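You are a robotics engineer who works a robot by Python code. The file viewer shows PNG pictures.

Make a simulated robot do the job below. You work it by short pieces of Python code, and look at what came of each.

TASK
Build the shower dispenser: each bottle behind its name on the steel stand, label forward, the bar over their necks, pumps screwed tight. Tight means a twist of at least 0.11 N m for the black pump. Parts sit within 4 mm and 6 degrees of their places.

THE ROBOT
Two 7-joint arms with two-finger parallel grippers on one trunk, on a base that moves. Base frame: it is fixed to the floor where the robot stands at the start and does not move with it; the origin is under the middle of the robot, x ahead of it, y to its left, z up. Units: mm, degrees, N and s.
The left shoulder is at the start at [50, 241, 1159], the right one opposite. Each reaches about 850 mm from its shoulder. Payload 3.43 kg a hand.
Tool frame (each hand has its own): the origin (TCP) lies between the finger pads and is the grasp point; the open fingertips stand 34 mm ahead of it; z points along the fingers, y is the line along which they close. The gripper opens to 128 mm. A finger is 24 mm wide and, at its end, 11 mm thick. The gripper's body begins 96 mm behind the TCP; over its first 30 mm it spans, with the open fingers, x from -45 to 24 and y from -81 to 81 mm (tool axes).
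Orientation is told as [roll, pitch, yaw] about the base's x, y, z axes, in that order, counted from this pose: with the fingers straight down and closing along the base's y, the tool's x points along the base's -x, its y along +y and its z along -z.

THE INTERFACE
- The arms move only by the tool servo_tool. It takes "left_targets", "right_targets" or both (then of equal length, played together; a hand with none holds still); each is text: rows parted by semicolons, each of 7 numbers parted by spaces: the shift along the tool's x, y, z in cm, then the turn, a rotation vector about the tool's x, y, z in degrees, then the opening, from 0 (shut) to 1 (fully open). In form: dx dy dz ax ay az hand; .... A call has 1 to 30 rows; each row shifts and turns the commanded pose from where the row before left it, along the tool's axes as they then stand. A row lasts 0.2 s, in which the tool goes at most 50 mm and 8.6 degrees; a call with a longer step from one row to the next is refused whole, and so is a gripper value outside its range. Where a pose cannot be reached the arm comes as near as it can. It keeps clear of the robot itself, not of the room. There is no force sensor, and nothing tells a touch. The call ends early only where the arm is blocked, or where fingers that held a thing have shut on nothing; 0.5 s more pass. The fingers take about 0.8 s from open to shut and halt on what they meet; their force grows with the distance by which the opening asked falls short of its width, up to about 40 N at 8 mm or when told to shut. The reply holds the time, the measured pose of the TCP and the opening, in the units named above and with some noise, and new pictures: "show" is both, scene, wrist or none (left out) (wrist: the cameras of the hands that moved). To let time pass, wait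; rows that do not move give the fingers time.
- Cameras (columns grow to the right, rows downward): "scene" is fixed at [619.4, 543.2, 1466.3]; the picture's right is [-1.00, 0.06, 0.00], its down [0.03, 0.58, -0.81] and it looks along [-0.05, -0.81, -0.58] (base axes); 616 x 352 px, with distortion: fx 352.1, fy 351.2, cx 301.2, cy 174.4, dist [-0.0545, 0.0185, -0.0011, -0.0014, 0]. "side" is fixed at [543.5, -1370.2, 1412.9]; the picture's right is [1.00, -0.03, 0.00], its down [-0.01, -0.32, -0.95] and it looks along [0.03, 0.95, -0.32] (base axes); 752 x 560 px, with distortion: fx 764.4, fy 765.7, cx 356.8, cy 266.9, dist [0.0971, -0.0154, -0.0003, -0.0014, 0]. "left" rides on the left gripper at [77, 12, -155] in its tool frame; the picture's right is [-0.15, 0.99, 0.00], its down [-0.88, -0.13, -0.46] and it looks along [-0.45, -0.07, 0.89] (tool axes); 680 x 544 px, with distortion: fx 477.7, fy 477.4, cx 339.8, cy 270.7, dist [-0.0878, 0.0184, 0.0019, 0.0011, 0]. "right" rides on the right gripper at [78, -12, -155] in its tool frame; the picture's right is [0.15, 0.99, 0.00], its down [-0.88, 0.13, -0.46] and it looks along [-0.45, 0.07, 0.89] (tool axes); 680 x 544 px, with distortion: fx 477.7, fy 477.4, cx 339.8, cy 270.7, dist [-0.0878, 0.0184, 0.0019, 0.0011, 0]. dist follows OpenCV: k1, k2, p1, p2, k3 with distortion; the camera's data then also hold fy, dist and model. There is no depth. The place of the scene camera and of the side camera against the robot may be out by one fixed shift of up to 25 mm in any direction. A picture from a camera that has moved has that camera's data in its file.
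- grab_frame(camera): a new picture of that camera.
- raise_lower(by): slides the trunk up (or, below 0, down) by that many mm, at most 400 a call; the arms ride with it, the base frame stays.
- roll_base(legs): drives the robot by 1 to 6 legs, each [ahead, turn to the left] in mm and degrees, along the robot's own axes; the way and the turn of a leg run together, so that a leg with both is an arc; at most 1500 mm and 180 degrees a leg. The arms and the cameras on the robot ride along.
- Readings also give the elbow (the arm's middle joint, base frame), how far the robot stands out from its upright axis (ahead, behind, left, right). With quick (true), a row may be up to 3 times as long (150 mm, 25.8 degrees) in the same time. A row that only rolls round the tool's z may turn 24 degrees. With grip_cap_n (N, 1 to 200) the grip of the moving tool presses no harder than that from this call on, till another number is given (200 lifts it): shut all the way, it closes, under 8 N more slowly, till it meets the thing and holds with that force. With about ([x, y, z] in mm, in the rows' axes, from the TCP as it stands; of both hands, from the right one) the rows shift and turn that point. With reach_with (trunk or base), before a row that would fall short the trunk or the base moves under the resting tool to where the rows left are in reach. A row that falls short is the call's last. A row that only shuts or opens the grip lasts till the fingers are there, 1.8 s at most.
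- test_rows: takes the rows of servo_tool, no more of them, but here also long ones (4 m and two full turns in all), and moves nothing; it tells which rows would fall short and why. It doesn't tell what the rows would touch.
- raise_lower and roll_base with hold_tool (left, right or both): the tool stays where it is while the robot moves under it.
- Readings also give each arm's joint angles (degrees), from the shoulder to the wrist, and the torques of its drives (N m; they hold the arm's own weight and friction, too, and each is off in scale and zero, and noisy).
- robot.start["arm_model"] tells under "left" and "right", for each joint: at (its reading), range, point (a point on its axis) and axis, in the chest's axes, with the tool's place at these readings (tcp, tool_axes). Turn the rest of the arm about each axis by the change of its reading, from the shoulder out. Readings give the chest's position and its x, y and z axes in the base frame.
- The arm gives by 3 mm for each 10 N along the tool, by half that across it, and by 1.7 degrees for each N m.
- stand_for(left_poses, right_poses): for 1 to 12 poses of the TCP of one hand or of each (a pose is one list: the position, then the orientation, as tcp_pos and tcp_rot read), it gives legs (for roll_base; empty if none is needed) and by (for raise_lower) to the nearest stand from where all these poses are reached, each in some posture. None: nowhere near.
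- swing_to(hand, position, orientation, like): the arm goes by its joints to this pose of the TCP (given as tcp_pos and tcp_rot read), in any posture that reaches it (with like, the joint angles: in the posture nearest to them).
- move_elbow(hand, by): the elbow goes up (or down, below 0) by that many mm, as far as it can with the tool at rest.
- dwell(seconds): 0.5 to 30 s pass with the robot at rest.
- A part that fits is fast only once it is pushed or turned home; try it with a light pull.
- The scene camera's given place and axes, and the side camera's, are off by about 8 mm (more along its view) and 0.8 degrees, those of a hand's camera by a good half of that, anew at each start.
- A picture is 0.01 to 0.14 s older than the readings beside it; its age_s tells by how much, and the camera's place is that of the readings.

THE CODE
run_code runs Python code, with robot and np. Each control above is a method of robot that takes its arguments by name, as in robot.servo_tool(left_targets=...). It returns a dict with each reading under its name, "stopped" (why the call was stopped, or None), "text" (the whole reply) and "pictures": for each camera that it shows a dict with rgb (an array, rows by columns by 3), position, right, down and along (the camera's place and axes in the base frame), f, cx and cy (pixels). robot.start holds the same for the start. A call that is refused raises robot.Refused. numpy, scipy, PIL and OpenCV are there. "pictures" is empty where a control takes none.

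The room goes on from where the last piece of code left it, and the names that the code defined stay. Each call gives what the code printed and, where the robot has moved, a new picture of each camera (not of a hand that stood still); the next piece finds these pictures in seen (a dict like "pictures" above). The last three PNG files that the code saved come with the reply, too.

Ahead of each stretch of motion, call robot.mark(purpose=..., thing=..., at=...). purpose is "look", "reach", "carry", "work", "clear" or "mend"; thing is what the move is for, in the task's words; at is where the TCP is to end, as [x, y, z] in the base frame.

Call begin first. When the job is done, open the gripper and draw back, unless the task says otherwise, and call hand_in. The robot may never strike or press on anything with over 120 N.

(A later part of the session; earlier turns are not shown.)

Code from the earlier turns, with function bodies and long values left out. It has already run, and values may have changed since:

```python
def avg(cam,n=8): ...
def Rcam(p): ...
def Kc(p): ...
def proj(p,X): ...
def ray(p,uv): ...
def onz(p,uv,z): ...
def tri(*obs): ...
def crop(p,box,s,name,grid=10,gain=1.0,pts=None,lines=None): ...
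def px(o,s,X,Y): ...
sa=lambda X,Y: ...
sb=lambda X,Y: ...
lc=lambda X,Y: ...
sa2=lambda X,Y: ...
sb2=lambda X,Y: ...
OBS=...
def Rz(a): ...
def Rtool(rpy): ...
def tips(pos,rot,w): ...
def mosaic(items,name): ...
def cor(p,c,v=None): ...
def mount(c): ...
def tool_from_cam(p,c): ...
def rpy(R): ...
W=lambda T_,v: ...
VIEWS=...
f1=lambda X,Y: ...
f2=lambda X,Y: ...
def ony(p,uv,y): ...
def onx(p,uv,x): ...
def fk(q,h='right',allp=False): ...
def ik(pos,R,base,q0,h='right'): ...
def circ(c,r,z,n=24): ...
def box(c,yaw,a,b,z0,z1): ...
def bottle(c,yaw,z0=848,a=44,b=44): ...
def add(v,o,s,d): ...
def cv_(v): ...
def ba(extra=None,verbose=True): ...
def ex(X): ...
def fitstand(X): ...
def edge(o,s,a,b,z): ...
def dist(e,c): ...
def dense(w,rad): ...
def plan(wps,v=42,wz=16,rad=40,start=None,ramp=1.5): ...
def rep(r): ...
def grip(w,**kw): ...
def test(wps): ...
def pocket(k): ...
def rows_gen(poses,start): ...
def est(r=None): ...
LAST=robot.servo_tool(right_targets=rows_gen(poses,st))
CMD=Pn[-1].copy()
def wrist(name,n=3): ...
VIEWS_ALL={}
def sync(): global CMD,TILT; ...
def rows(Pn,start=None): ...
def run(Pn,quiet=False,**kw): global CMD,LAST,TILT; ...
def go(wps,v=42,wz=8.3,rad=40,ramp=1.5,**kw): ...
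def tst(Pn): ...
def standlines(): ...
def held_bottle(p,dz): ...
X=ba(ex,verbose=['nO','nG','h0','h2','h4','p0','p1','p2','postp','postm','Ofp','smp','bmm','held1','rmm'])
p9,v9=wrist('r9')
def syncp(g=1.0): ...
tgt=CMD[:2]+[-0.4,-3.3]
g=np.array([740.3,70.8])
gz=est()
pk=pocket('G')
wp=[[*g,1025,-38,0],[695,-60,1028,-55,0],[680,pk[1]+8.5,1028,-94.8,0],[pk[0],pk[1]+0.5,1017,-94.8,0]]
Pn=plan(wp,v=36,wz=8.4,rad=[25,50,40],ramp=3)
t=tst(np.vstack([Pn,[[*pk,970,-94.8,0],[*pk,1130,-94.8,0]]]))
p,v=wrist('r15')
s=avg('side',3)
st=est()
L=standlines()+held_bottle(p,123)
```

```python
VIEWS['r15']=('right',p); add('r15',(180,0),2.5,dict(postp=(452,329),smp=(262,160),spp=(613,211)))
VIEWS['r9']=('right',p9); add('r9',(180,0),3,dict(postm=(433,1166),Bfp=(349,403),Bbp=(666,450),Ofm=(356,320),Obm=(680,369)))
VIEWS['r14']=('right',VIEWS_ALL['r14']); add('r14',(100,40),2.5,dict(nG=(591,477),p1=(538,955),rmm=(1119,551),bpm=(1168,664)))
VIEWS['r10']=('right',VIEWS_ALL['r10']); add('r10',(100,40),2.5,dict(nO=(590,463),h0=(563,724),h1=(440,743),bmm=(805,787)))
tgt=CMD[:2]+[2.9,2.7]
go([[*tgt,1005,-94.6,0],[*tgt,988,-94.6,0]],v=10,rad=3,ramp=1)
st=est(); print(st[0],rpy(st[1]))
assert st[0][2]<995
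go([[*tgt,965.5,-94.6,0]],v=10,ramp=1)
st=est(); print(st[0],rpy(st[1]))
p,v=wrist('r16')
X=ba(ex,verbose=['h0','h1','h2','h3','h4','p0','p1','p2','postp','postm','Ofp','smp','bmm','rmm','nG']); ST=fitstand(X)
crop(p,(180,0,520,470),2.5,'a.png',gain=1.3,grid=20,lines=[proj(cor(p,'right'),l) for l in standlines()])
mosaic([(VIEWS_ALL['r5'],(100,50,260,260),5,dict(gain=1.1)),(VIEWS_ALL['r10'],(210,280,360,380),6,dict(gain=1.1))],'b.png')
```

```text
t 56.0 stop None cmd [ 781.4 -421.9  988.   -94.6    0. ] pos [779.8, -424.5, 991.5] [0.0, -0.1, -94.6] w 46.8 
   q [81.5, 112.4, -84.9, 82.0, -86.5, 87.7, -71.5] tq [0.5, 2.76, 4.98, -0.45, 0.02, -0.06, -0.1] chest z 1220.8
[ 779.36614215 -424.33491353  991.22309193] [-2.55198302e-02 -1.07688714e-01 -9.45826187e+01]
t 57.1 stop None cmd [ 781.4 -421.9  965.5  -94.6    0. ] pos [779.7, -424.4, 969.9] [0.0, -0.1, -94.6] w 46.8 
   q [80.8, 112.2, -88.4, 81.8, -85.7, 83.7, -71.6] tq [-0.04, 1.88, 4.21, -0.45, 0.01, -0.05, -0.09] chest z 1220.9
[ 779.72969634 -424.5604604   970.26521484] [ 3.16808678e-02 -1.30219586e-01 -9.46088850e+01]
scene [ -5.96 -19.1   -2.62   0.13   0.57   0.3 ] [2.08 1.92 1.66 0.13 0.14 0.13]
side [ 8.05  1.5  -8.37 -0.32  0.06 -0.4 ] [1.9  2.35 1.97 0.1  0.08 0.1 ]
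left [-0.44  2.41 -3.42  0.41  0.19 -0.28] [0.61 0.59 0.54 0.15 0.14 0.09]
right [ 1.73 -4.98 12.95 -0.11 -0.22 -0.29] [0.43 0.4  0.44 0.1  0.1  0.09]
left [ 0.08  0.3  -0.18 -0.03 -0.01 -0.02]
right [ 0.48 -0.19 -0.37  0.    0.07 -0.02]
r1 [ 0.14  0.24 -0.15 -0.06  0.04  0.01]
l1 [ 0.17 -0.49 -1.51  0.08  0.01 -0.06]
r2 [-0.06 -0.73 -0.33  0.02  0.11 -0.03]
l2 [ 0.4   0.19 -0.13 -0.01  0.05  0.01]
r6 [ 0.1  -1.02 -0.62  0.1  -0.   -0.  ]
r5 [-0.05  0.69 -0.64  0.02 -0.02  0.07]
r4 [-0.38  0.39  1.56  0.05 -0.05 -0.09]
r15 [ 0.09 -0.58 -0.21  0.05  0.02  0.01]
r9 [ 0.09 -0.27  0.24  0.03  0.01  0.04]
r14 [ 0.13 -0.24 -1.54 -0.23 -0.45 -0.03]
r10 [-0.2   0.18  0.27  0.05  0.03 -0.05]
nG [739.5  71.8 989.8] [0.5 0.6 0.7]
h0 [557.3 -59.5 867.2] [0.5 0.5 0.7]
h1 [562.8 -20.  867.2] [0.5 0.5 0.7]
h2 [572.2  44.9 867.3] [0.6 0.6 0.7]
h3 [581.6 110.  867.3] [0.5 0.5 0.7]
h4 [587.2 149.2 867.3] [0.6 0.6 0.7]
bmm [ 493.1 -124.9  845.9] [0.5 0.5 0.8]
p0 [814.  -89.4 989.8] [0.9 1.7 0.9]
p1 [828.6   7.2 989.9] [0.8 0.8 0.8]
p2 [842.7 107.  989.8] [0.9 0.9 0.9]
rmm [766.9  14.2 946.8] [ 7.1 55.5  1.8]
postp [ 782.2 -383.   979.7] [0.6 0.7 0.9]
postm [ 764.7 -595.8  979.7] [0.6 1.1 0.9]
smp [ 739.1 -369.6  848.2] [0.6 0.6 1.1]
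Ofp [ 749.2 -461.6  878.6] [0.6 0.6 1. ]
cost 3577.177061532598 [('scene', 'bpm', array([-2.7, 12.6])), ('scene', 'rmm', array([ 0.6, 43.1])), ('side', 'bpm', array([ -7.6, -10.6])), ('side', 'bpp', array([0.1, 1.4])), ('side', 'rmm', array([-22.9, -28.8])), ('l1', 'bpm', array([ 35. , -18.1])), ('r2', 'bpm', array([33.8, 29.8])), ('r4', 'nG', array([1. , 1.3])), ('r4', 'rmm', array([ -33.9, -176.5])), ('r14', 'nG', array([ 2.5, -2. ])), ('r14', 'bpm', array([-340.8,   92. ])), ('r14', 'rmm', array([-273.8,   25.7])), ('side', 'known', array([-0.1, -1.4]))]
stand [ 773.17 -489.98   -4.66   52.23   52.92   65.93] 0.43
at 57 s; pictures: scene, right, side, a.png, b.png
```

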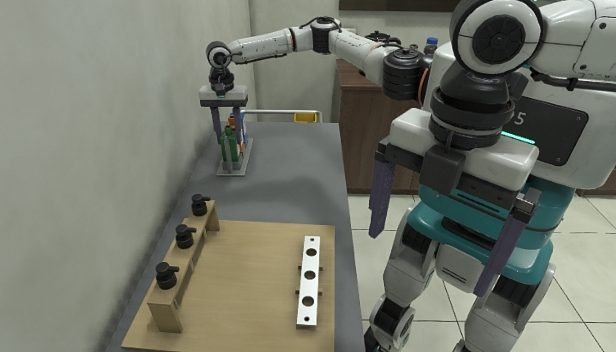

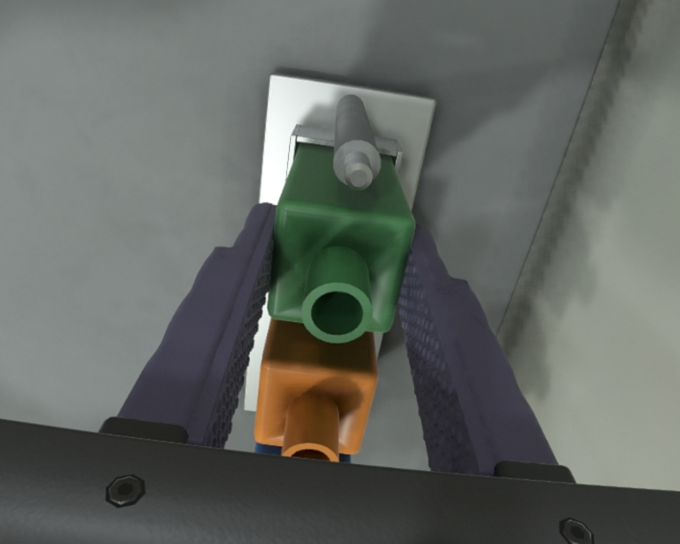

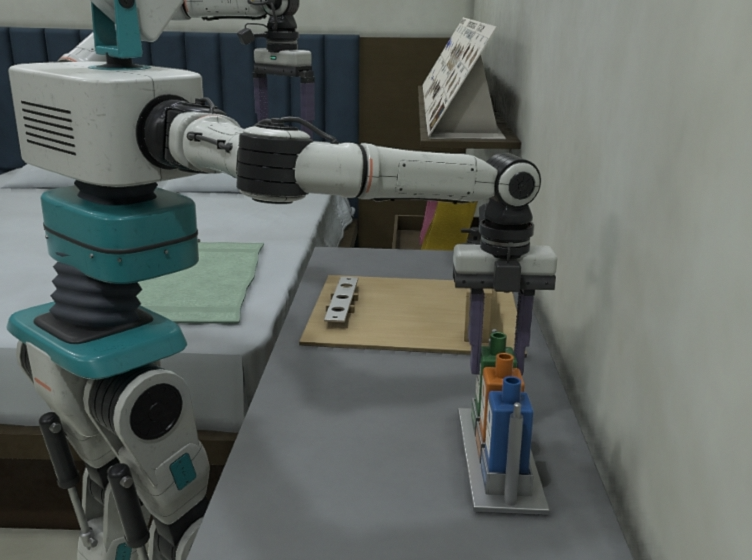

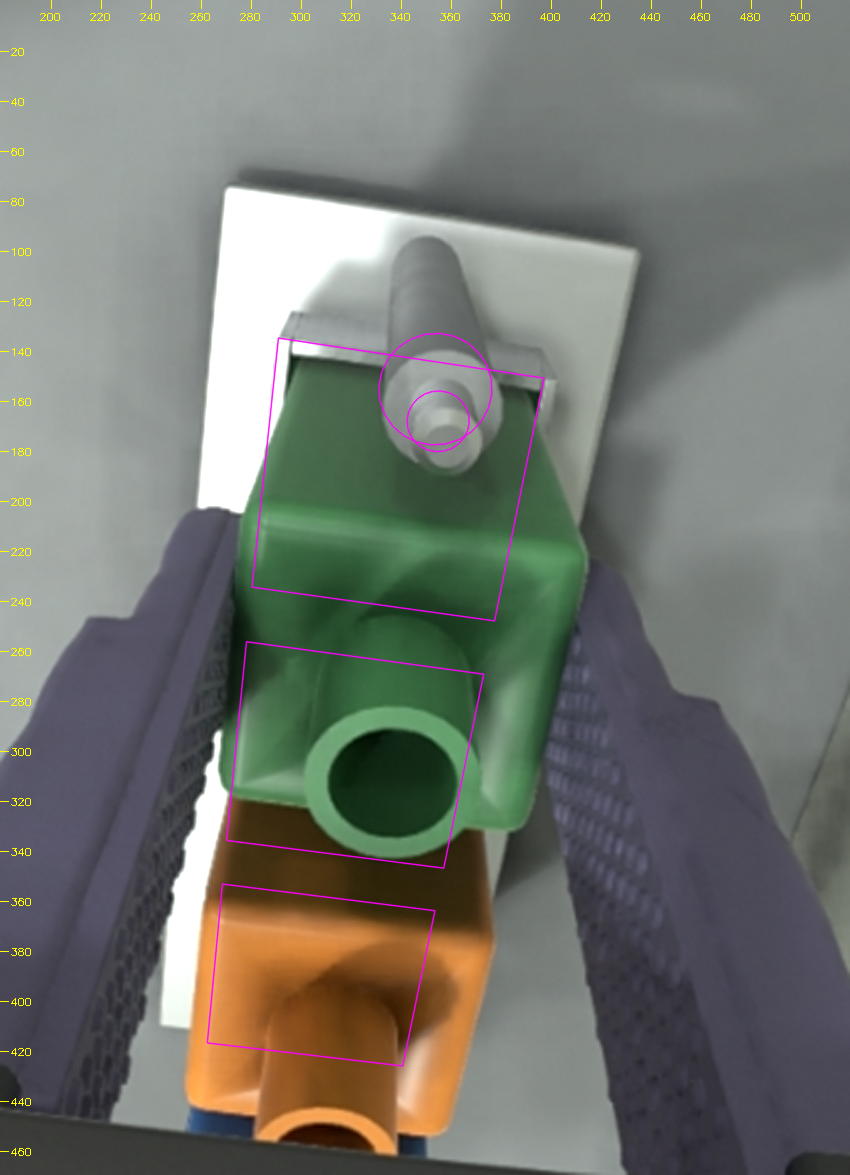

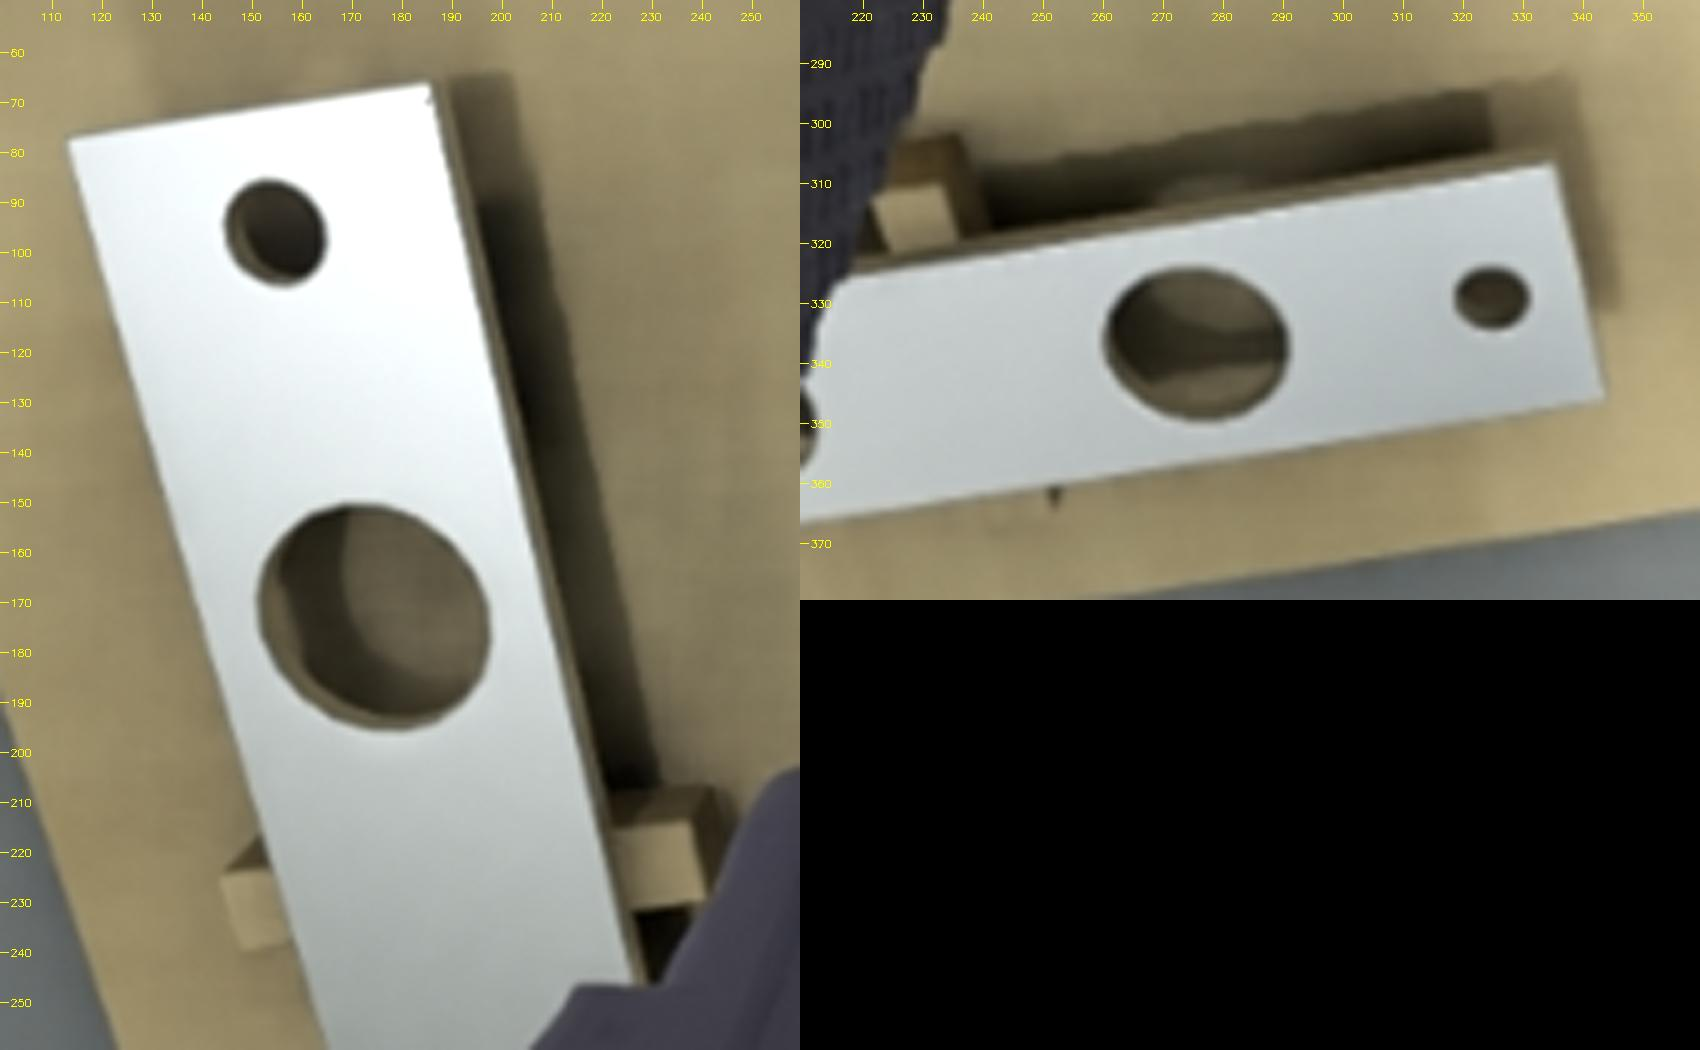

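```python
for a,b_ in(('p1','p2'),('rmm','rmp'),('bpm','bpp')): OBS[b_]['r14']=OBS[a].pop('r14')
VIEWS['r16']=('right',VIEWS_ALL['r16'])
add('r16',(180,0),2.5,dict(postp=(447,439),smp=(226,186),spp=(639,251),shp=(443,411),NG=(393,783),Gfp=(286,345),Gbp=(550,386)))
add('r15',(180,0),2.5,dict(shp=(449,309),NO=(357,929)))
add('r9',(180,0),3,dict(shm=(436,1081)))
add('side',(445,320),7,dict(shp=(343,140),shm=(499,668)))
add('side',(440,290),5,dict(NO=(324,333),NB=(362,453)))
VIEWS['r12']=('right',VIEWS_ALL['r12']); add('r12',(180,0),3,dict(NB=(402,1164),Gfm=(367,312),Gbm=(643,353),Ofp=(359,381),Obp=(630,421),Gbp=(699,50)))
X=ba(ex,verbose=['h0','h1','h2','h3','h4','p0','p1','p2','postp','postm','Ofp','smp','bmm','rmm','nG','NO','NB','shp','shm']); ST=fitstand(X)
v=cv_('r5')
def zat(v,uv,xy):
    d=ray(v,uv); o=v['position']; t=np.dot(np.array(xy)-o[:2],d[:2])/np.dot(d[:2],d[:2]); return o+d*t
a=onz(v,px((100,50),5,430,82),X['h4'][2]); b_=onz(v,px((100,50),5,67,141),X['h4'][2]); print(np.linalg.norm(a-b_), zat(v,px((100,50),5,443,80),a[:2]))
v=cv_('r10'); a=onz(v,px((210,280),6,755,162),X['h4'][2]); print(a,zat(v,px((210,280),6,754,146),a[:2]))
v=cv_('r5'); print('holes',edge((100,50),5,(258,600),(490,635),X['h4'][2])[3],edge((100,50),5,(224,228),(328,239),X['h4'][2])[3])
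v=cv_('r16'); print('pin',edge((180,0),2.5,(411,435),(483,442),977)[3],'neck',edge((180,0),2.5,(305,780),(481,786),990)[3],edge((180,0),2.5,(328,780),(458,786),990)[3], onz(v,OBS['NG']['r16'],990))
print('shoulder z',zat(v,px((180,0),2.5,400,614),onz(v,OBS['NG']['r16'],990)[:2]+[1,10.6]))
```

```text
scene [ -5.53 -18.64  -2.26   0.19   0.56   0.41] [1.96 1.86 1.54 0.13 0.13 0.12]
side [ 8.13  1.25 -9.08 -0.33  0.06 -0.35] [1.69 2.1  1.78 0.09 0.07 0.09]
left [-0.4   2.38 -3.39  0.4   0.17 -0.27] [0.58 0.58 0.52 0.14 0.13 0.09]
right [ 1.35 -4.51 12.95 -0.   -0.12 -0.25] [0.38 0.38 0.42 0.1  0.09 0.08]
left [-0.08  0.4  -0.34 -0.05 -0.02 -0.03]
right [ 0.3   0.04 -0.36 -0.04  0.01 -0.  ]
r1 [ 0.01  0.34 -0.08 -0.1  -0.01  0.02]
l1 [ 0.09 -0.45 -0.97  0.07  0.01 -0.04]
r2 [-0.   -0.39 -0.44  0.07 -0.02  0.05]
l2 [ 0.33  0.13 -0.2  -0.01  0.02  0.  ]
r6 [ 0.21 -1.02 -0.43  0.08 -0.01 -0.01]
r5 [ 0.19  0.4  -0.66 -0.02 -0.   -0.02]
r4 [-0.45  0.46  0.15 -0.05 -0.01 -0.05]
r15 [ 0.06  0.38  0.03  0.06 -0.01  0.01]
r9 [ 0.18 -0.18  0.3   0.01  0.02  0.02]
r14 [ 0.21 -0.48  0.24  0.03  0.04 -0.05]
r10 [ 0.04  0.2   0.15  0.03  0.02 -0.02]
r16 [-1.02 -1.49 -0.28 -0.02 -0.01 -0.01]
r12 [ 0.31 -0.5  -0.25  0.03  0.01 -0.01]
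nG [739.7  72.  989.9] [0.5 0.5 0.6]
h0 [557.3 -60.  867.3] [0.4 0.5 0.7]
h1 [562.9 -20.5 867.3] [0.5 0.5 0.7]
h2 [572.3  44.5 867.3] [0.5 0.6 0.7]
h3 [581.8 109.7 867.3] [0.5 0.5 0.7]
h4 [587.5 148.9 867.3] [0.5 0.5 0.7]
bmm [ 493.3 -125.2  847.3] [0.5 0.5 0.8]
p0 [813.9 -89.5 992.2] [0.8 2.3 1.2]
p1 [828.    7.8 992.1] [0.9 1.  1.2]
p2 [833.6  69.1 992.7] [ 4.1 18.6  1.3]
rmm [ 787.5 -131.3  942.8] [0.6 1.1 0.9]
postp [ 782.1 -383.8  979.7] [0.5 0.5 0.8]
postm [ 764.8 -596.4  979.7] [0.6 1.  0.8]
smp [ 739.1 -370.1  848. ] [0.5 0.5 0.9]
Ofp [ 749.4 -461.7  878.2] [0.5 0.5 0.8]
shp [ 782.2 -384.1  965.3] [0.5 0.5 1. ]
NO [ 773.  -490.5  989.9] [0.5 0.9 0.9]
shm [ 764.8 -595.1  965. ] [0.6 0.9 0.9]
NB [ 767.3 -556.   989.4] [0.6 1.  0.9]
cost 686.6051554783978 [('scene', 'p2', array([  9.6, -16.9])), ('side', 'p0', array([-0.1, -1.7])), ('side', 'p2', array([-1.5,  3.2])), ('r2', 'p1', array([-0.4,  2. ])), ('r2', 'p2', array([-20.5, -23.8])), ('r14', 'p2', array([109.1, -31. ]))]
stand [ 773.4  -490.13   -4.71   52.27   52.88   65.91] 0.29
37.368519181023906 [607.69533409 157.82379177 863.10273612]
[574.33980708 -74.67871697 867.30626827] [574.39609527 -74.52482861 863.37182032]
holes 24.847481590671915 10.489345566761374
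pin 8.360828541807287 neck 21.159839258278634 15.63523586826913 [ 778.75335568 -423.45519633  990.        ]
shoulder z [ 778.78155558 -412.91401708  963.96006376]
at 57 s; pictures: none, as the robot has not moved
```

```python
OBS['p1']['r14']=OBS['p2'].pop('r14')
X=ba(ex,verbose=['h0','h2','h4','p0','p1','p2','postp','postm','rmm','NO','NB','shp','shm']); ST=fitstand(X)
h=X['h2'][:2]; d=X['h4']-X['h0']; ybar=np.degrees(np.arctan2(d[1],d[0]))-180; print(h,ybar)
wp=[[*tgt,1060,-94.8,66],[700,-260,1060,-96,60],[*h,1010,ybar,58],[*h,925,ybar,58]]
Pn=plan(wp,rad=[30,60,50],ramp=2.5); 
t=tst(np.vstack([Pn,[[*h,893,ybar,58],[*h,980,ybar,58],[680,-250,1060,-96,58],[773.4,-490,1060,-94.7,58],[773.4,-490,998,-94.7,58]]])); print(t)
assert t.startswith('every')
robot.mark(purpose='clear',thing='green bottle (shampoo)',at=[*tgt,1060])
grip(66)
robot.mark(purpose='reach',thing='bar',at=[*h,893])
Pn=plan(wp,rad=[30,60,50],ramp=2.5); run(Pn)
p,v=wrist('r17'); st=est(); print(st[0],rpy(st[1]),tool_from_cam(p,'right')[0])
def barlines(c,yaw,z):
    return box(c,yaw,37.4,232,z,z)[:1]+[circ((np.r_[c[:2],0]+Rz(yaw)@[0,y,0]),r_,z) for y,r_ in((-105.6,5.2),(-65.8,12.4),(0,12.4),(65.8,12.4),(105.6,5.2))]
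crop(p,(150,0,550,470),2.5,'a.png',gain=1.1,grid=50,lines=[proj(v,l) for l in barlines(h,ybar+90,X['h2'][2])])
```

```text
scene [ -7.98 -16.98  -3.07   0.26   0.69   0.37] [1.89 1.75 1.45 0.12 0.12 0.11]
side [  6.06  -1.62 -11.01  -0.48   0.17  -0.24] [1.65 1.98 1.74 0.08 0.07 0.08]
left [-0.3   2.28 -3.17  0.38  0.14 -0.24] [0.57 0.57 0.5  0.14 0.13 0.09]
right [ 1.35 -4.45 13.17  0.03 -0.13 -0.16] [0.37 0.37 0.41 0.09 0.08 0.08]
left [-0.09  0.34 -0.27 -0.04 -0.02 -0.02]
right [ 0.18  0.01 -0.23 -0.02  0.01 -0.03]
r1 [-0.08  0.4  -0.15 -0.09 -0.01  0.02]
l1 [-0.01 -0.48 -0.58  0.07  0.   -0.02]
r2 [-0.21 -0.41 -0.31  0.06 -0.05  0.02]
l2 [ 0.31  0.23 -0.08 -0.01  0.04 -0.  ]
r6 [ 0.05 -0.59 -0.35  0.06 -0.02 -0.01]
r5 [ 0.73  0.27 -0.53 -0.    0.03  0.01]
r4 [ 0.03  0.43  0.23 -0.04  0.04 -0.02]
r15 [0.02 0.46 0.04 0.01 0.   0.01]
r9 [ 0.04  0.06  0.46 -0.02  0.01  0.02]
r14 [-0.25  0.27 -0.05 -0.01 -0.01  0.01]
r10 [ 0.17 -0.45  0.06  0.05  0.04 -0.02]
r16 [-0.9  -1.08 -0.04  0.01 -0.04 -0.02]
r12 [ 0.2  -0.13  0.01  0.01 -0.   -0.02]
h0 [557.7 -60.2 866.1] [0.4 0.5 0.7]
h2 [572.9  44.4 866.1] [0.5 0.6 0.7]
h4 [588.1 149.  866.1] [0.5 0.5 0.7]
p0 [815.  -90.6 987.8] [0.8 1.6 0.7]
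p1 [830.    7.5 987.8] [0.7 0.6 0.7]
p2 [844.3 106.  987.7] [0.8 0.9 0.7]
rmm [ 788.2 -132.7  941.8] [0.6 1.1 0.8]
postp [ 782.2 -384.4  979.5] [0.5 0.5 0.8]
postm [ 764.6 -596.8  979.5] [0.5 0.9 0.8]
shp [ 782.3 -384.6  964.8] [0.5 0.5 1. ]
NO [ 772.9 -490.8  989.5] [0.5 0.9 0.9]
shm [ 764.5 -595.6  964.7] [0.5 0.9 0.8]
NB [ 767.1 -556.5  989.3] [0.6 0.9 0.9]
cost 37.8911632703939 [('r15', 'shp', array([-0.1,  1.3])), ('scene', 'known', array([-0.3, -1.5]))]
stand [ 773.3  -490.67   -4.79   52.35   52.93   65.93] 0.3
[572.86288523  44.41852864] -98.26298038810869
every row is in reach
t 58.1 stop None cmd [ 781.4 -421.9  965.5  -94.6   66. ] pos [778.6, -423.4, 968.6] [0.0, -0.1, -94.6] w 66.1 
   q [80.8, 112.2, -88.6, 82.0, -85.7, 83.5, -71.6] tq [0.81, 2.74, 4.97, -0.65, -0.02, 0.0, -0.13] chest z 1220.8
t 62.7 stop None cmd [572.9  44.4 925.  -98.3  58. ] pos [573.3, 42.7, 927.3] [0.0, 0.1, -98.5] w 56.8 
   q [72.2, 56.4, -80.9, 121.9, -101.5, 90.2, 27.5] tq [8.1, 1.97, 4.49, 0.35, 0.0, -0.1, -0.14] chest z 1220.8
[572.50757614  42.60127939 927.41232421] [ 7.82814518e-02  8.97747210e-02 -9.84466849e+01] [571.71515227  42.50255878 927.52464843]
at 63 s; pictures: scene, right, side, a.png
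```

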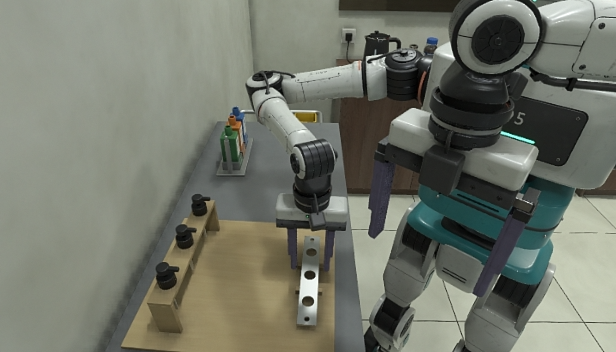

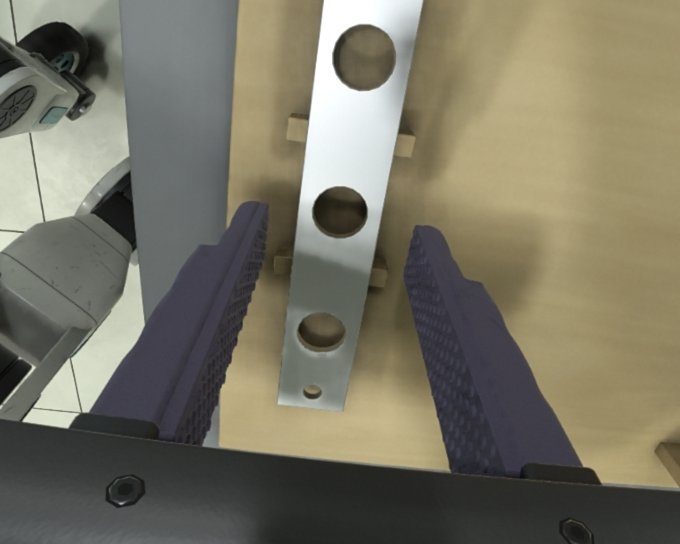

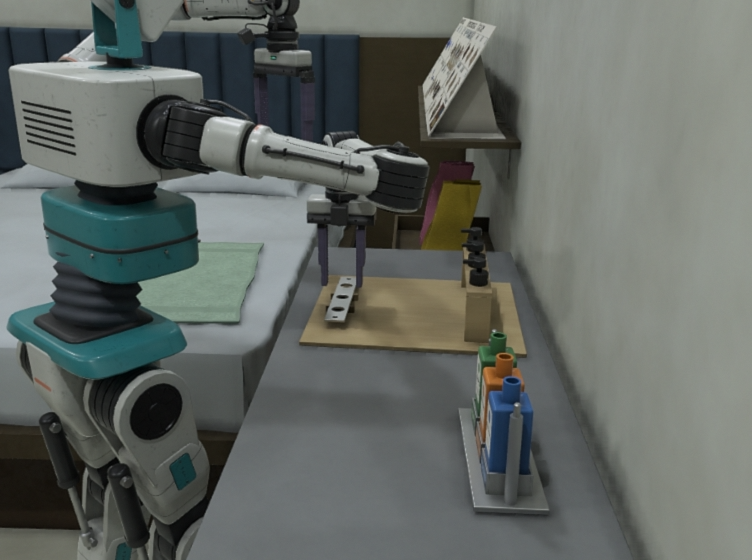

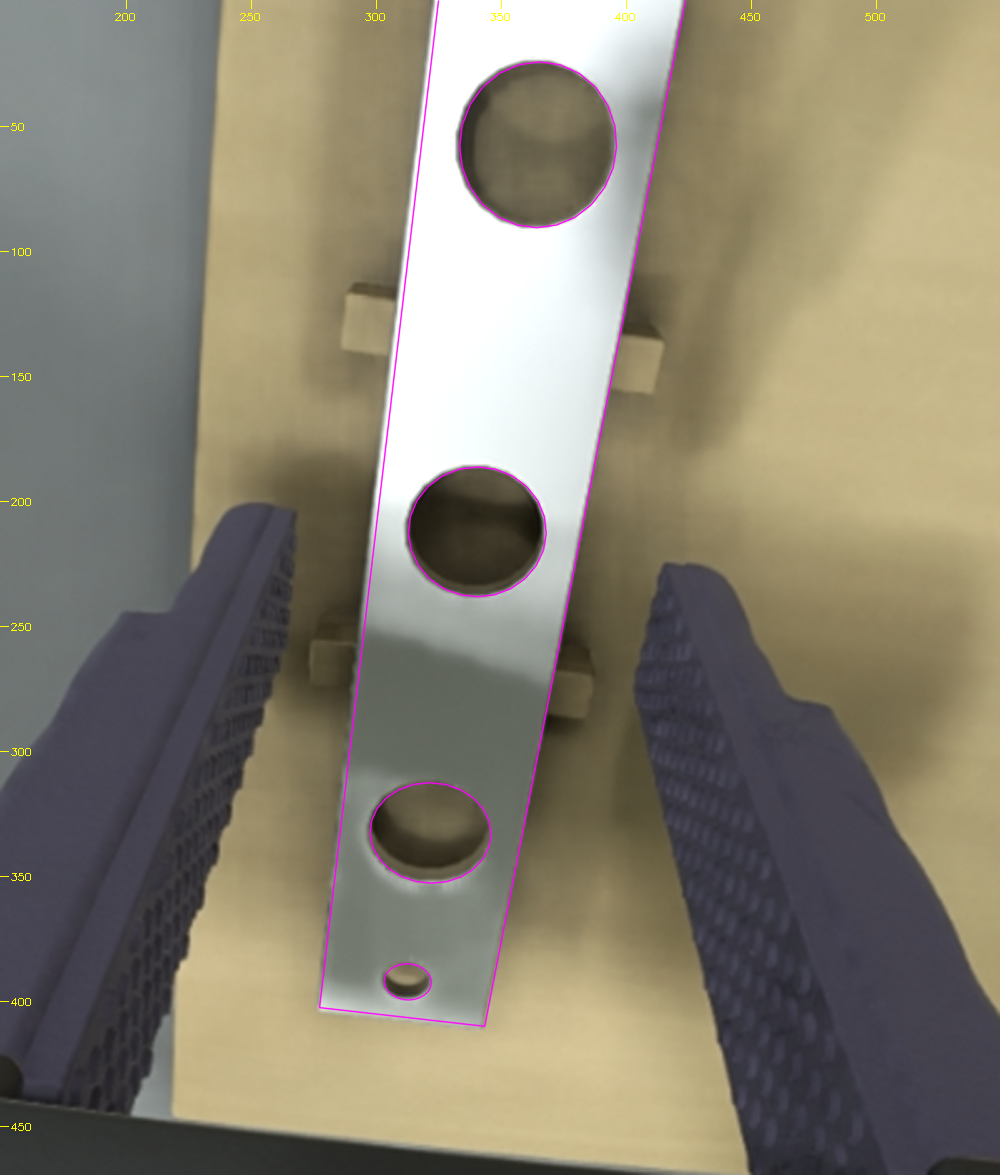

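```python
syncp()
go([[h[0],h[1],892,ybar+0.15,50]],v=14)
grip(0,grip_cap_n=35); gz=est(); print('grasp',gz[0],rpy(gz[1]))
p,v=wrist('r18')
crop(p,(150,0,550,470),2.5,'a.png',gain=1.1,grid=50,lines=[proj(v,l) for l in barlines(h,ybar+90,X['h2'][2])])
c=np.array([773.4,-490.3])
wp=[[*h,985,ybar,0],[660,-230,1055,-96,0],[*c,1062,-94.75,0],[*c,1032,-94.75,0]]
Pn=plan(wp,v=38,rad=[40,60,22],ramp=3); print(len(Pn),tst(np.vstack([Pn,[[*c,998,-94.7,0]]]))); print(Pn.round())
```

```text
t 64.2 stop None cmd [572.9  44.4 892.  -98.1  50. ] pos [573.0, 42.5, 891.3] [0.0, -0.1, -98.0] w 49.9 
   q [68.3, 55.4, -83.2, 119.6, -106.2, 86.5, 26.4] tq [7.89, 1.25, 4.31, 0.56, -0.08, -0.12, -0.15] chest z 1220.8
t 65.1 stop None cmd [572.9  44.4 892.  -98.1   0. ] pos [572.9, 42.5, 891.2] [0.0, -0.1, -98.0] w 37.8 
   q [68.3, 55.4, -83.3, 119.6, -106.2, 86.4, 26.4] tq [8.32, 1.57, 4.43, 0.79, -0.07, -0.02, -0.11] chest z 1220.8
grasp [572.21238726  42.90542006 891.28649201] [ 1.99853383e-02 -1.10848695e-01 -9.80869415e+01]
21 every row is in reach
[[ 573.   44.  898.  -98.    0.]
 [ 573.   44.  917.  -98.    0.]
 [ 573.   44.  949.  -98.    0.]
 [ 577.   30.  983.  -98.    0.]
 [ 588.   -3.  997.  -98.    0.]
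 [ 599.  -38. 1006.  -98.    0.]
 [ 610.  -73. 1015.  -97.    0.]
 [ 621. -108. 1024.  -97.    0.]
 [ 632. -143. 1033.  -97.    0.]
 [ 644. -179. 1042.  -96.    0.]
 [ 656. -214. 1049.  -96.    0.]
 [ 669. -249. 1054.  -96.    0.]
 [ 683. -284. 1056.  -96.    0.]
 [ 699. -319. 1057.  -96.    0.]
 [ 714. -353. 1058.  -95.    0.]
 [ 729. -388. 1059.  -95.    0.]
 [ 744. -423. 1060.  -95.    0.]
 [ 759. -458. 1061.  -95.    0.]
 [ 771. -486. 1056.  -95.    0.]
 [ 773. -490. 1038.  -95.    0.]
 [ 773. -490. 1032.  -95.    0.]]
at 65 s; pictures: scene, right, side, a.png
```

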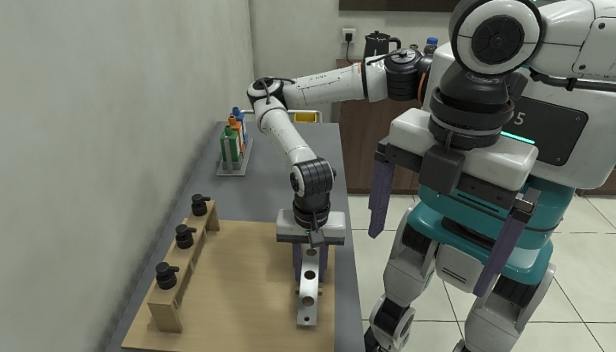

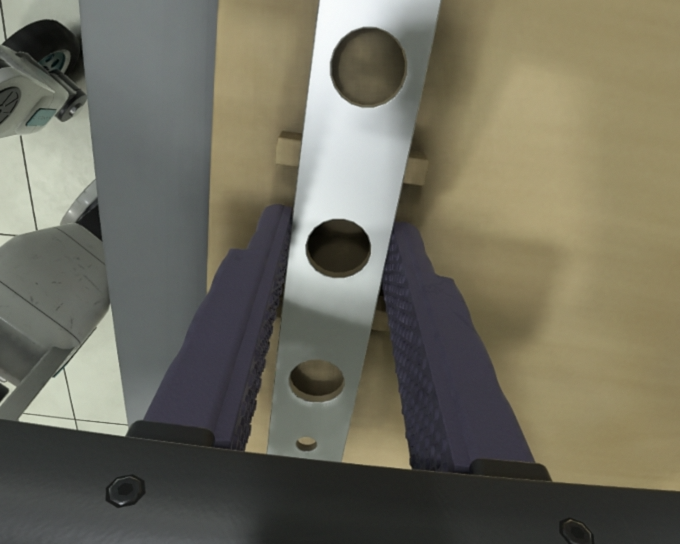

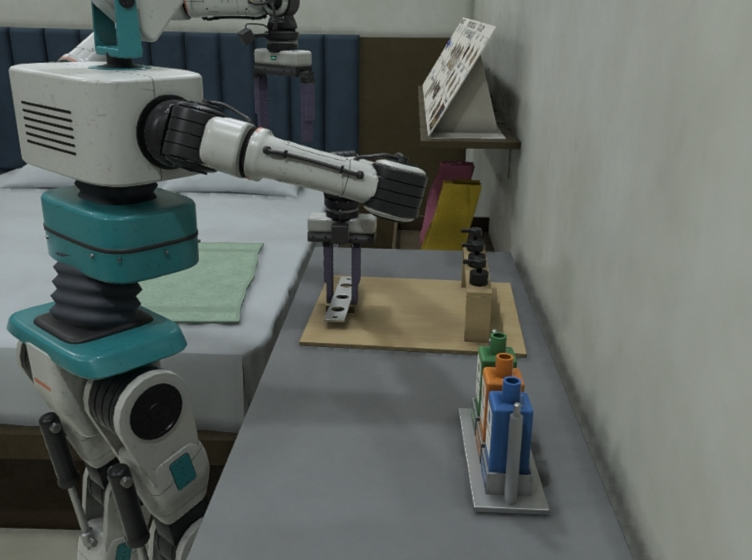

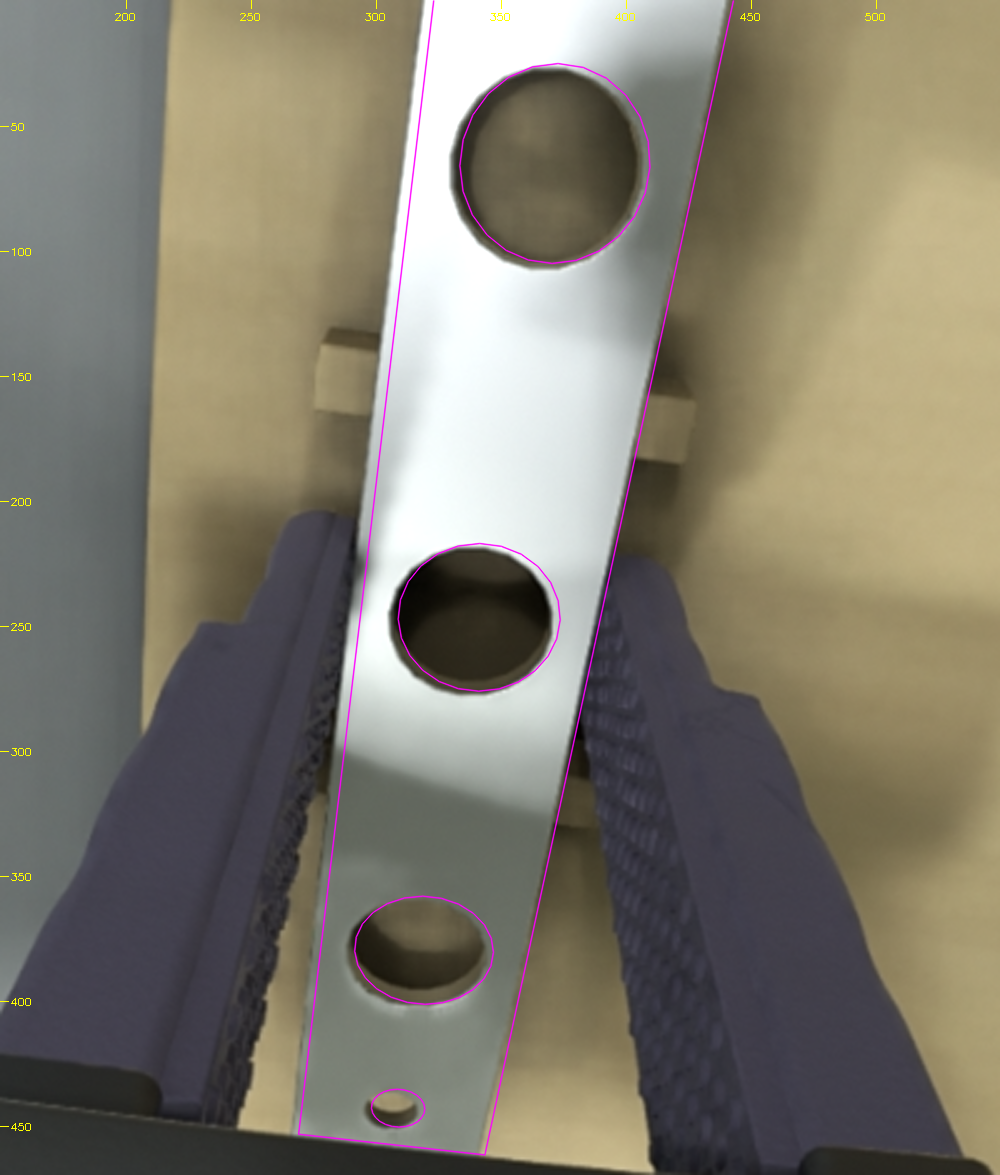

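```python
robot.mark(purpose='carry',thing='bar',at=[*c,998])
c=np.array([773.4,-490.8])
wp=[[*h,985,ybar,0],[660,-230,1055,-96,0],[*c,1062,-94.7,0],[*c,1029,-94.7,0]]
Pn=plan(wp,v=38,rad=[40,60,22],ramp=3); t=tst(np.vstack([Pn,[[*c,998,-94.7,0]]])); assert t.startswith('every'),t
run(Pn); p,v=wrist('r19'); s=avg('side',3); st=est(); print(st[0],rpy(st[1]),tool_from_cam(p,'right')[0])
NG=np.array([778.8,-424.5,989.5])
L=[circ(n_,7.8,989.5) for n_ in(NG,X['NO'],X['NB'])]+[circ(X['postm'],2.5,979.5)]
crop(p,(230,0,480,470),3,'a.png',gain=1.1,grid=50,lines=[proj(v,l) for l in L])
crop(s,(450,270,570,430),6,'b.png',gain=1.4)
```

```text
t 69.9 stop None cmd [ 773.4 -490.8 1029.   -94.7    0. ] pos [773.4, -491.5, 1029.8] [0.3, -0.2, -94.8] w 37.8 
   q [83.0, 114.4, -79.1, 71.9, -88.9, 95.0, -83.2] tq [-0.35, 2.3, 5.37, -0.42, -0.01, 0.12, -0.12] chest z 1221.8
[ 772.87319805 -491.55066052 1030.28802045] [  0.23287128  -0.22593131 -94.77043574] [ 772.34639609 -491.60132103 1030.77604091]
at 70 s; pictures: scene, right, side, a.png, b.png
```

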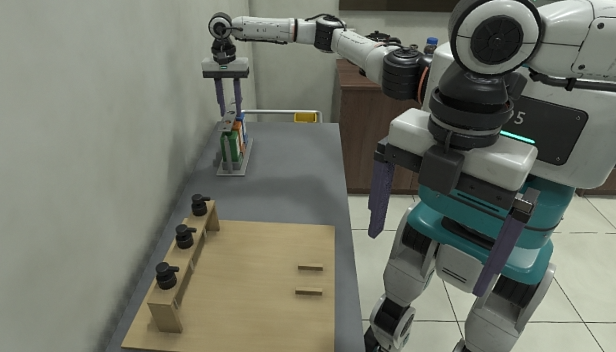

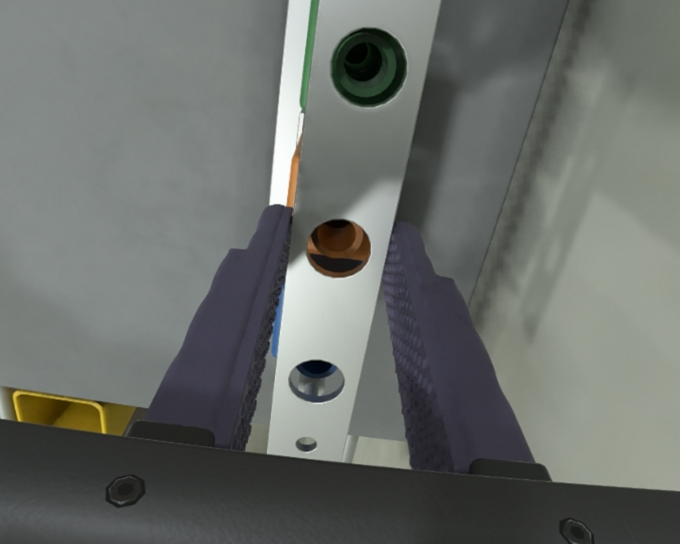

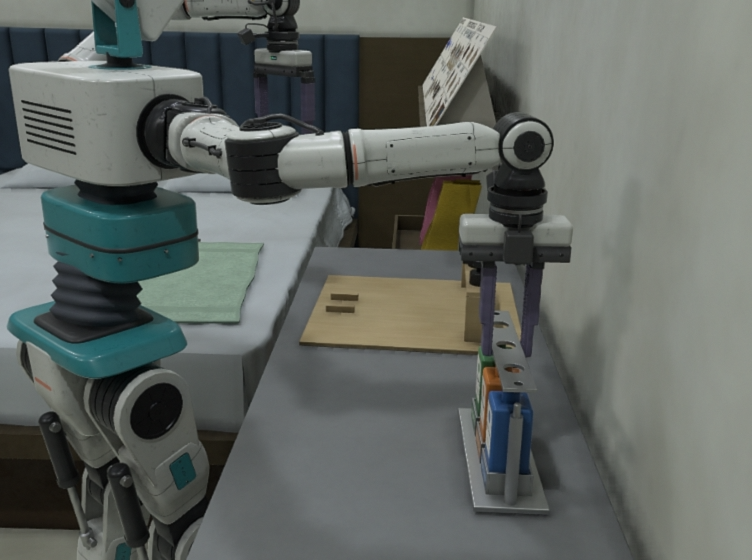

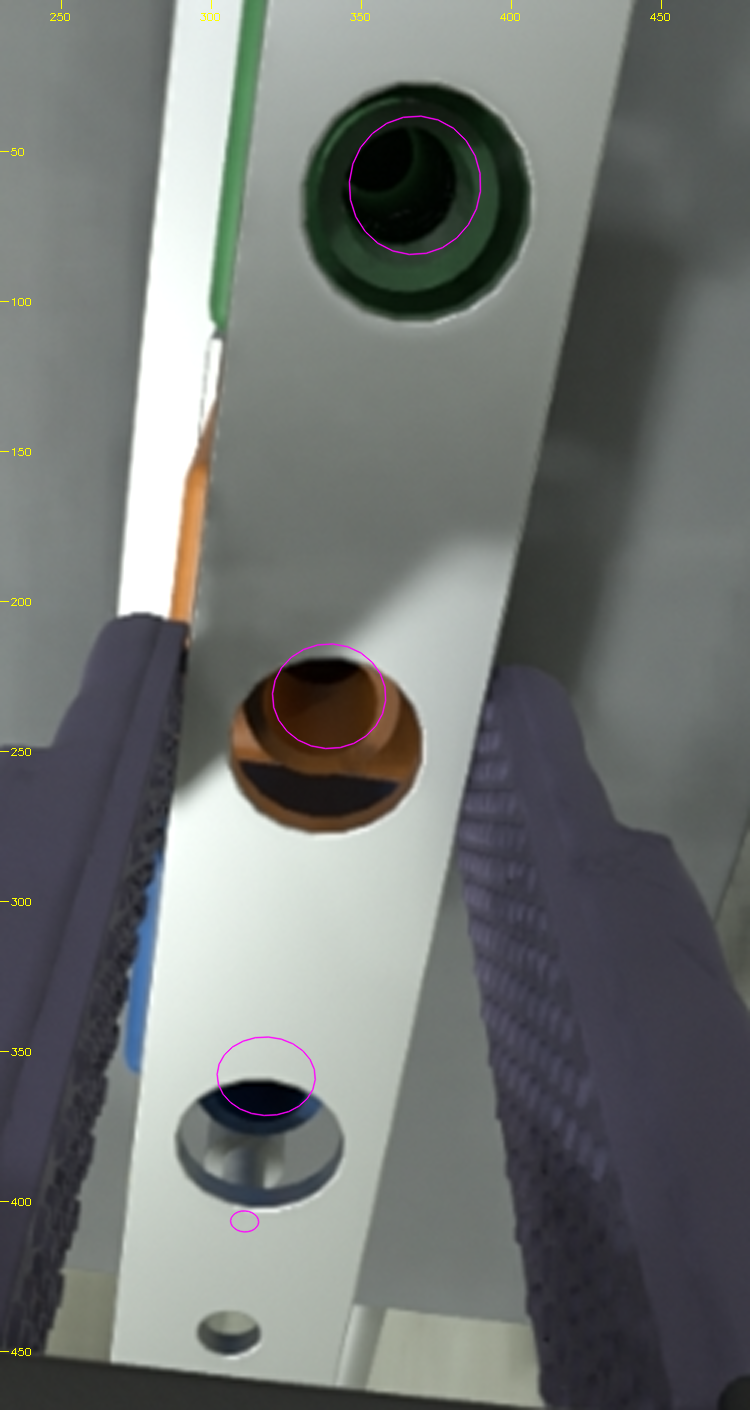

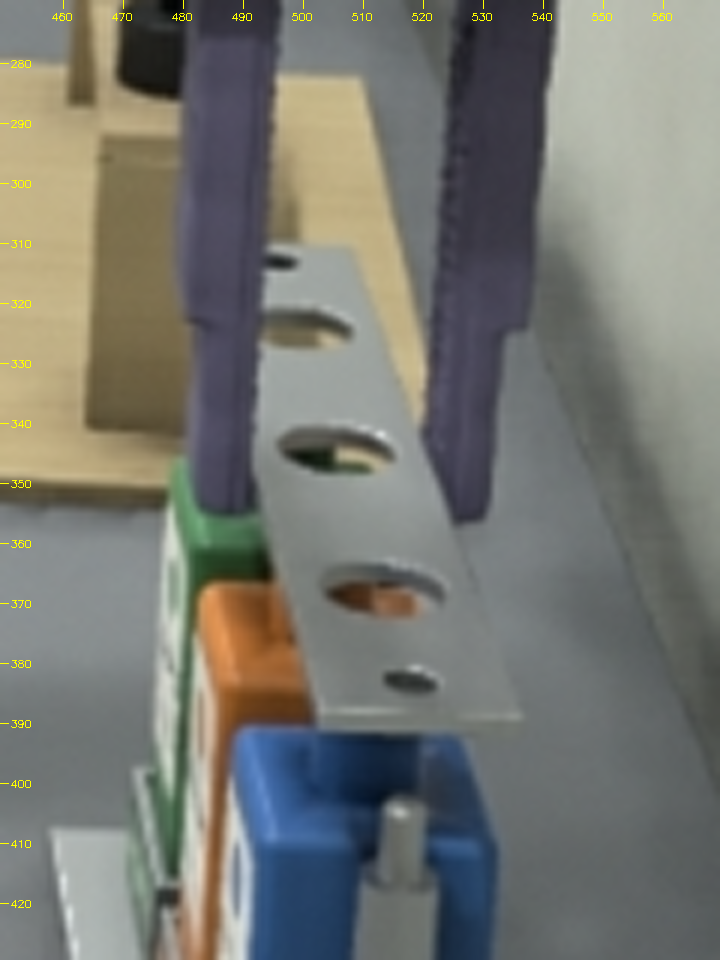

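```python
tz=tool_from_cam(p,'right')[0][2]-25.2
f=lambda a,z:onz(v,px((230,0),3,*a),z)
H=[f(a,tz) for a in[(416,202),(326,745),(260,1143),(229,1333)]]
N=[f(a,z) for a,z in[((411,192),989.5),((326,699),989.5),((262,1080),989.5),((245,1165),964.7)]]
for a,b_ in zip(H,N): print(a.round(1),b_.round(1),(b_-a)[:2].round(1))
print([np.linalg.norm(H[i]-H[i+1]).round(1) for i in range(3)])
sv=cv_('side')
print([tri((v,px((230,0),3,*a)),(sv,px((450,270),6,*b_))) for a,b_ in[((416,202),(300,329)),((326,745),(337,449)),((260,1143),(383,590)),((229,1333),(411,681))]])
```

```text
[ 778.2 -425.3 1005.6] [ 778.4 -425.2  989.5] [0.3 0.1]
[ 772.6 -490.8 1005.6] [ 772.6 -491.2  989.5] [-0.  -0.4]
[ 766.9 -556.4 1005.6] [ 766.6 -557.2  989.5] [-0.4 -0.8]
[ 763.5 -596.8 1005.6] [ 763.9 -596.8  964.7] [ 0.5 -0. ]
[np.float64(65.8), np.float64(65.9), np.float64(40.5)]
[(array([ 778.9, -425.4, 1005.6]), array([0.7, 0.7])), (array([ 773.1, -490.7, 1006. ]), array([0.5, 0.5])), (array([ 767.5, -556.6, 1005.6]), array([0.6, 0.6])), (array([ 763.9, -596.2, 1006.2]), array([0.4, 0.4]))]
at 70 s; pictures: none, as the robot has not moved
```

```python
tgt=CMD[:2]+[0.4,0]
go([[*tgt,1010,-94.75,0]],v=8,ramp=1)
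st=est(); print(st[0],rpy(st[1])); p20,v20=wrist('r20',2)
crop(p20,(230,0,480,470),3,'a.png',gain=1.1,grid=50)
assert st[0][2]<1013.5
go([[*tgt,998,-94.75,0]],v=5,ramp=1)
st=est(); print(st[0],rpy(st[1])); p,v=wrist('r21'); s=avg('side',3)
mosaic([(p20,(230,0,480,470),2.5,dict(gain=1.1,grid=50)),(p,(230,0,480,470),2.5,dict(gain=1.1,grid=50))],'a.png')
crop(s,(450,290,570,450),6,'b.png',gain=1.4)
```

```text
t 70.9 stop None cmd [ 773.8 -490.8 1010.   -94.8    0. ] pos [773.7, -492.4, 1010.6] [0.3, -0.2, -94.8] w 37.8 
   q [83.1, 114.7, -83.1, 72.3, -87.7, 91.4, -83.1] tq [0.11, 1.54, 5.32, -0.66, 0.05, -0.02, -0.15] chest z 1221.8
[ 772.91629125 -491.17961645 1010.42705696] [  0.2252336   -0.21906796 -94.76158959]
t 71.9 stop None cmd [ 773.8 -490.8  998.   -94.8    0. ] pos [772.6, -490.7, 1000.3] [0.2, -0.2, -94.7] w 37.8 
   q [83.2, 114.8, -85.3, 72.6, -87.1, 89.3, -83.1] tq [-0.43, 1.69, 4.89, -0.61, -0.05, -0.06, -0.16] chest z 1221.9
[ 772.5239375  -490.52299883  999.9460219 ] [  0.17219235  -0.15996011 -94.74605128]
at 72 s; pictures: scene, right, side, a.png, b.png
```

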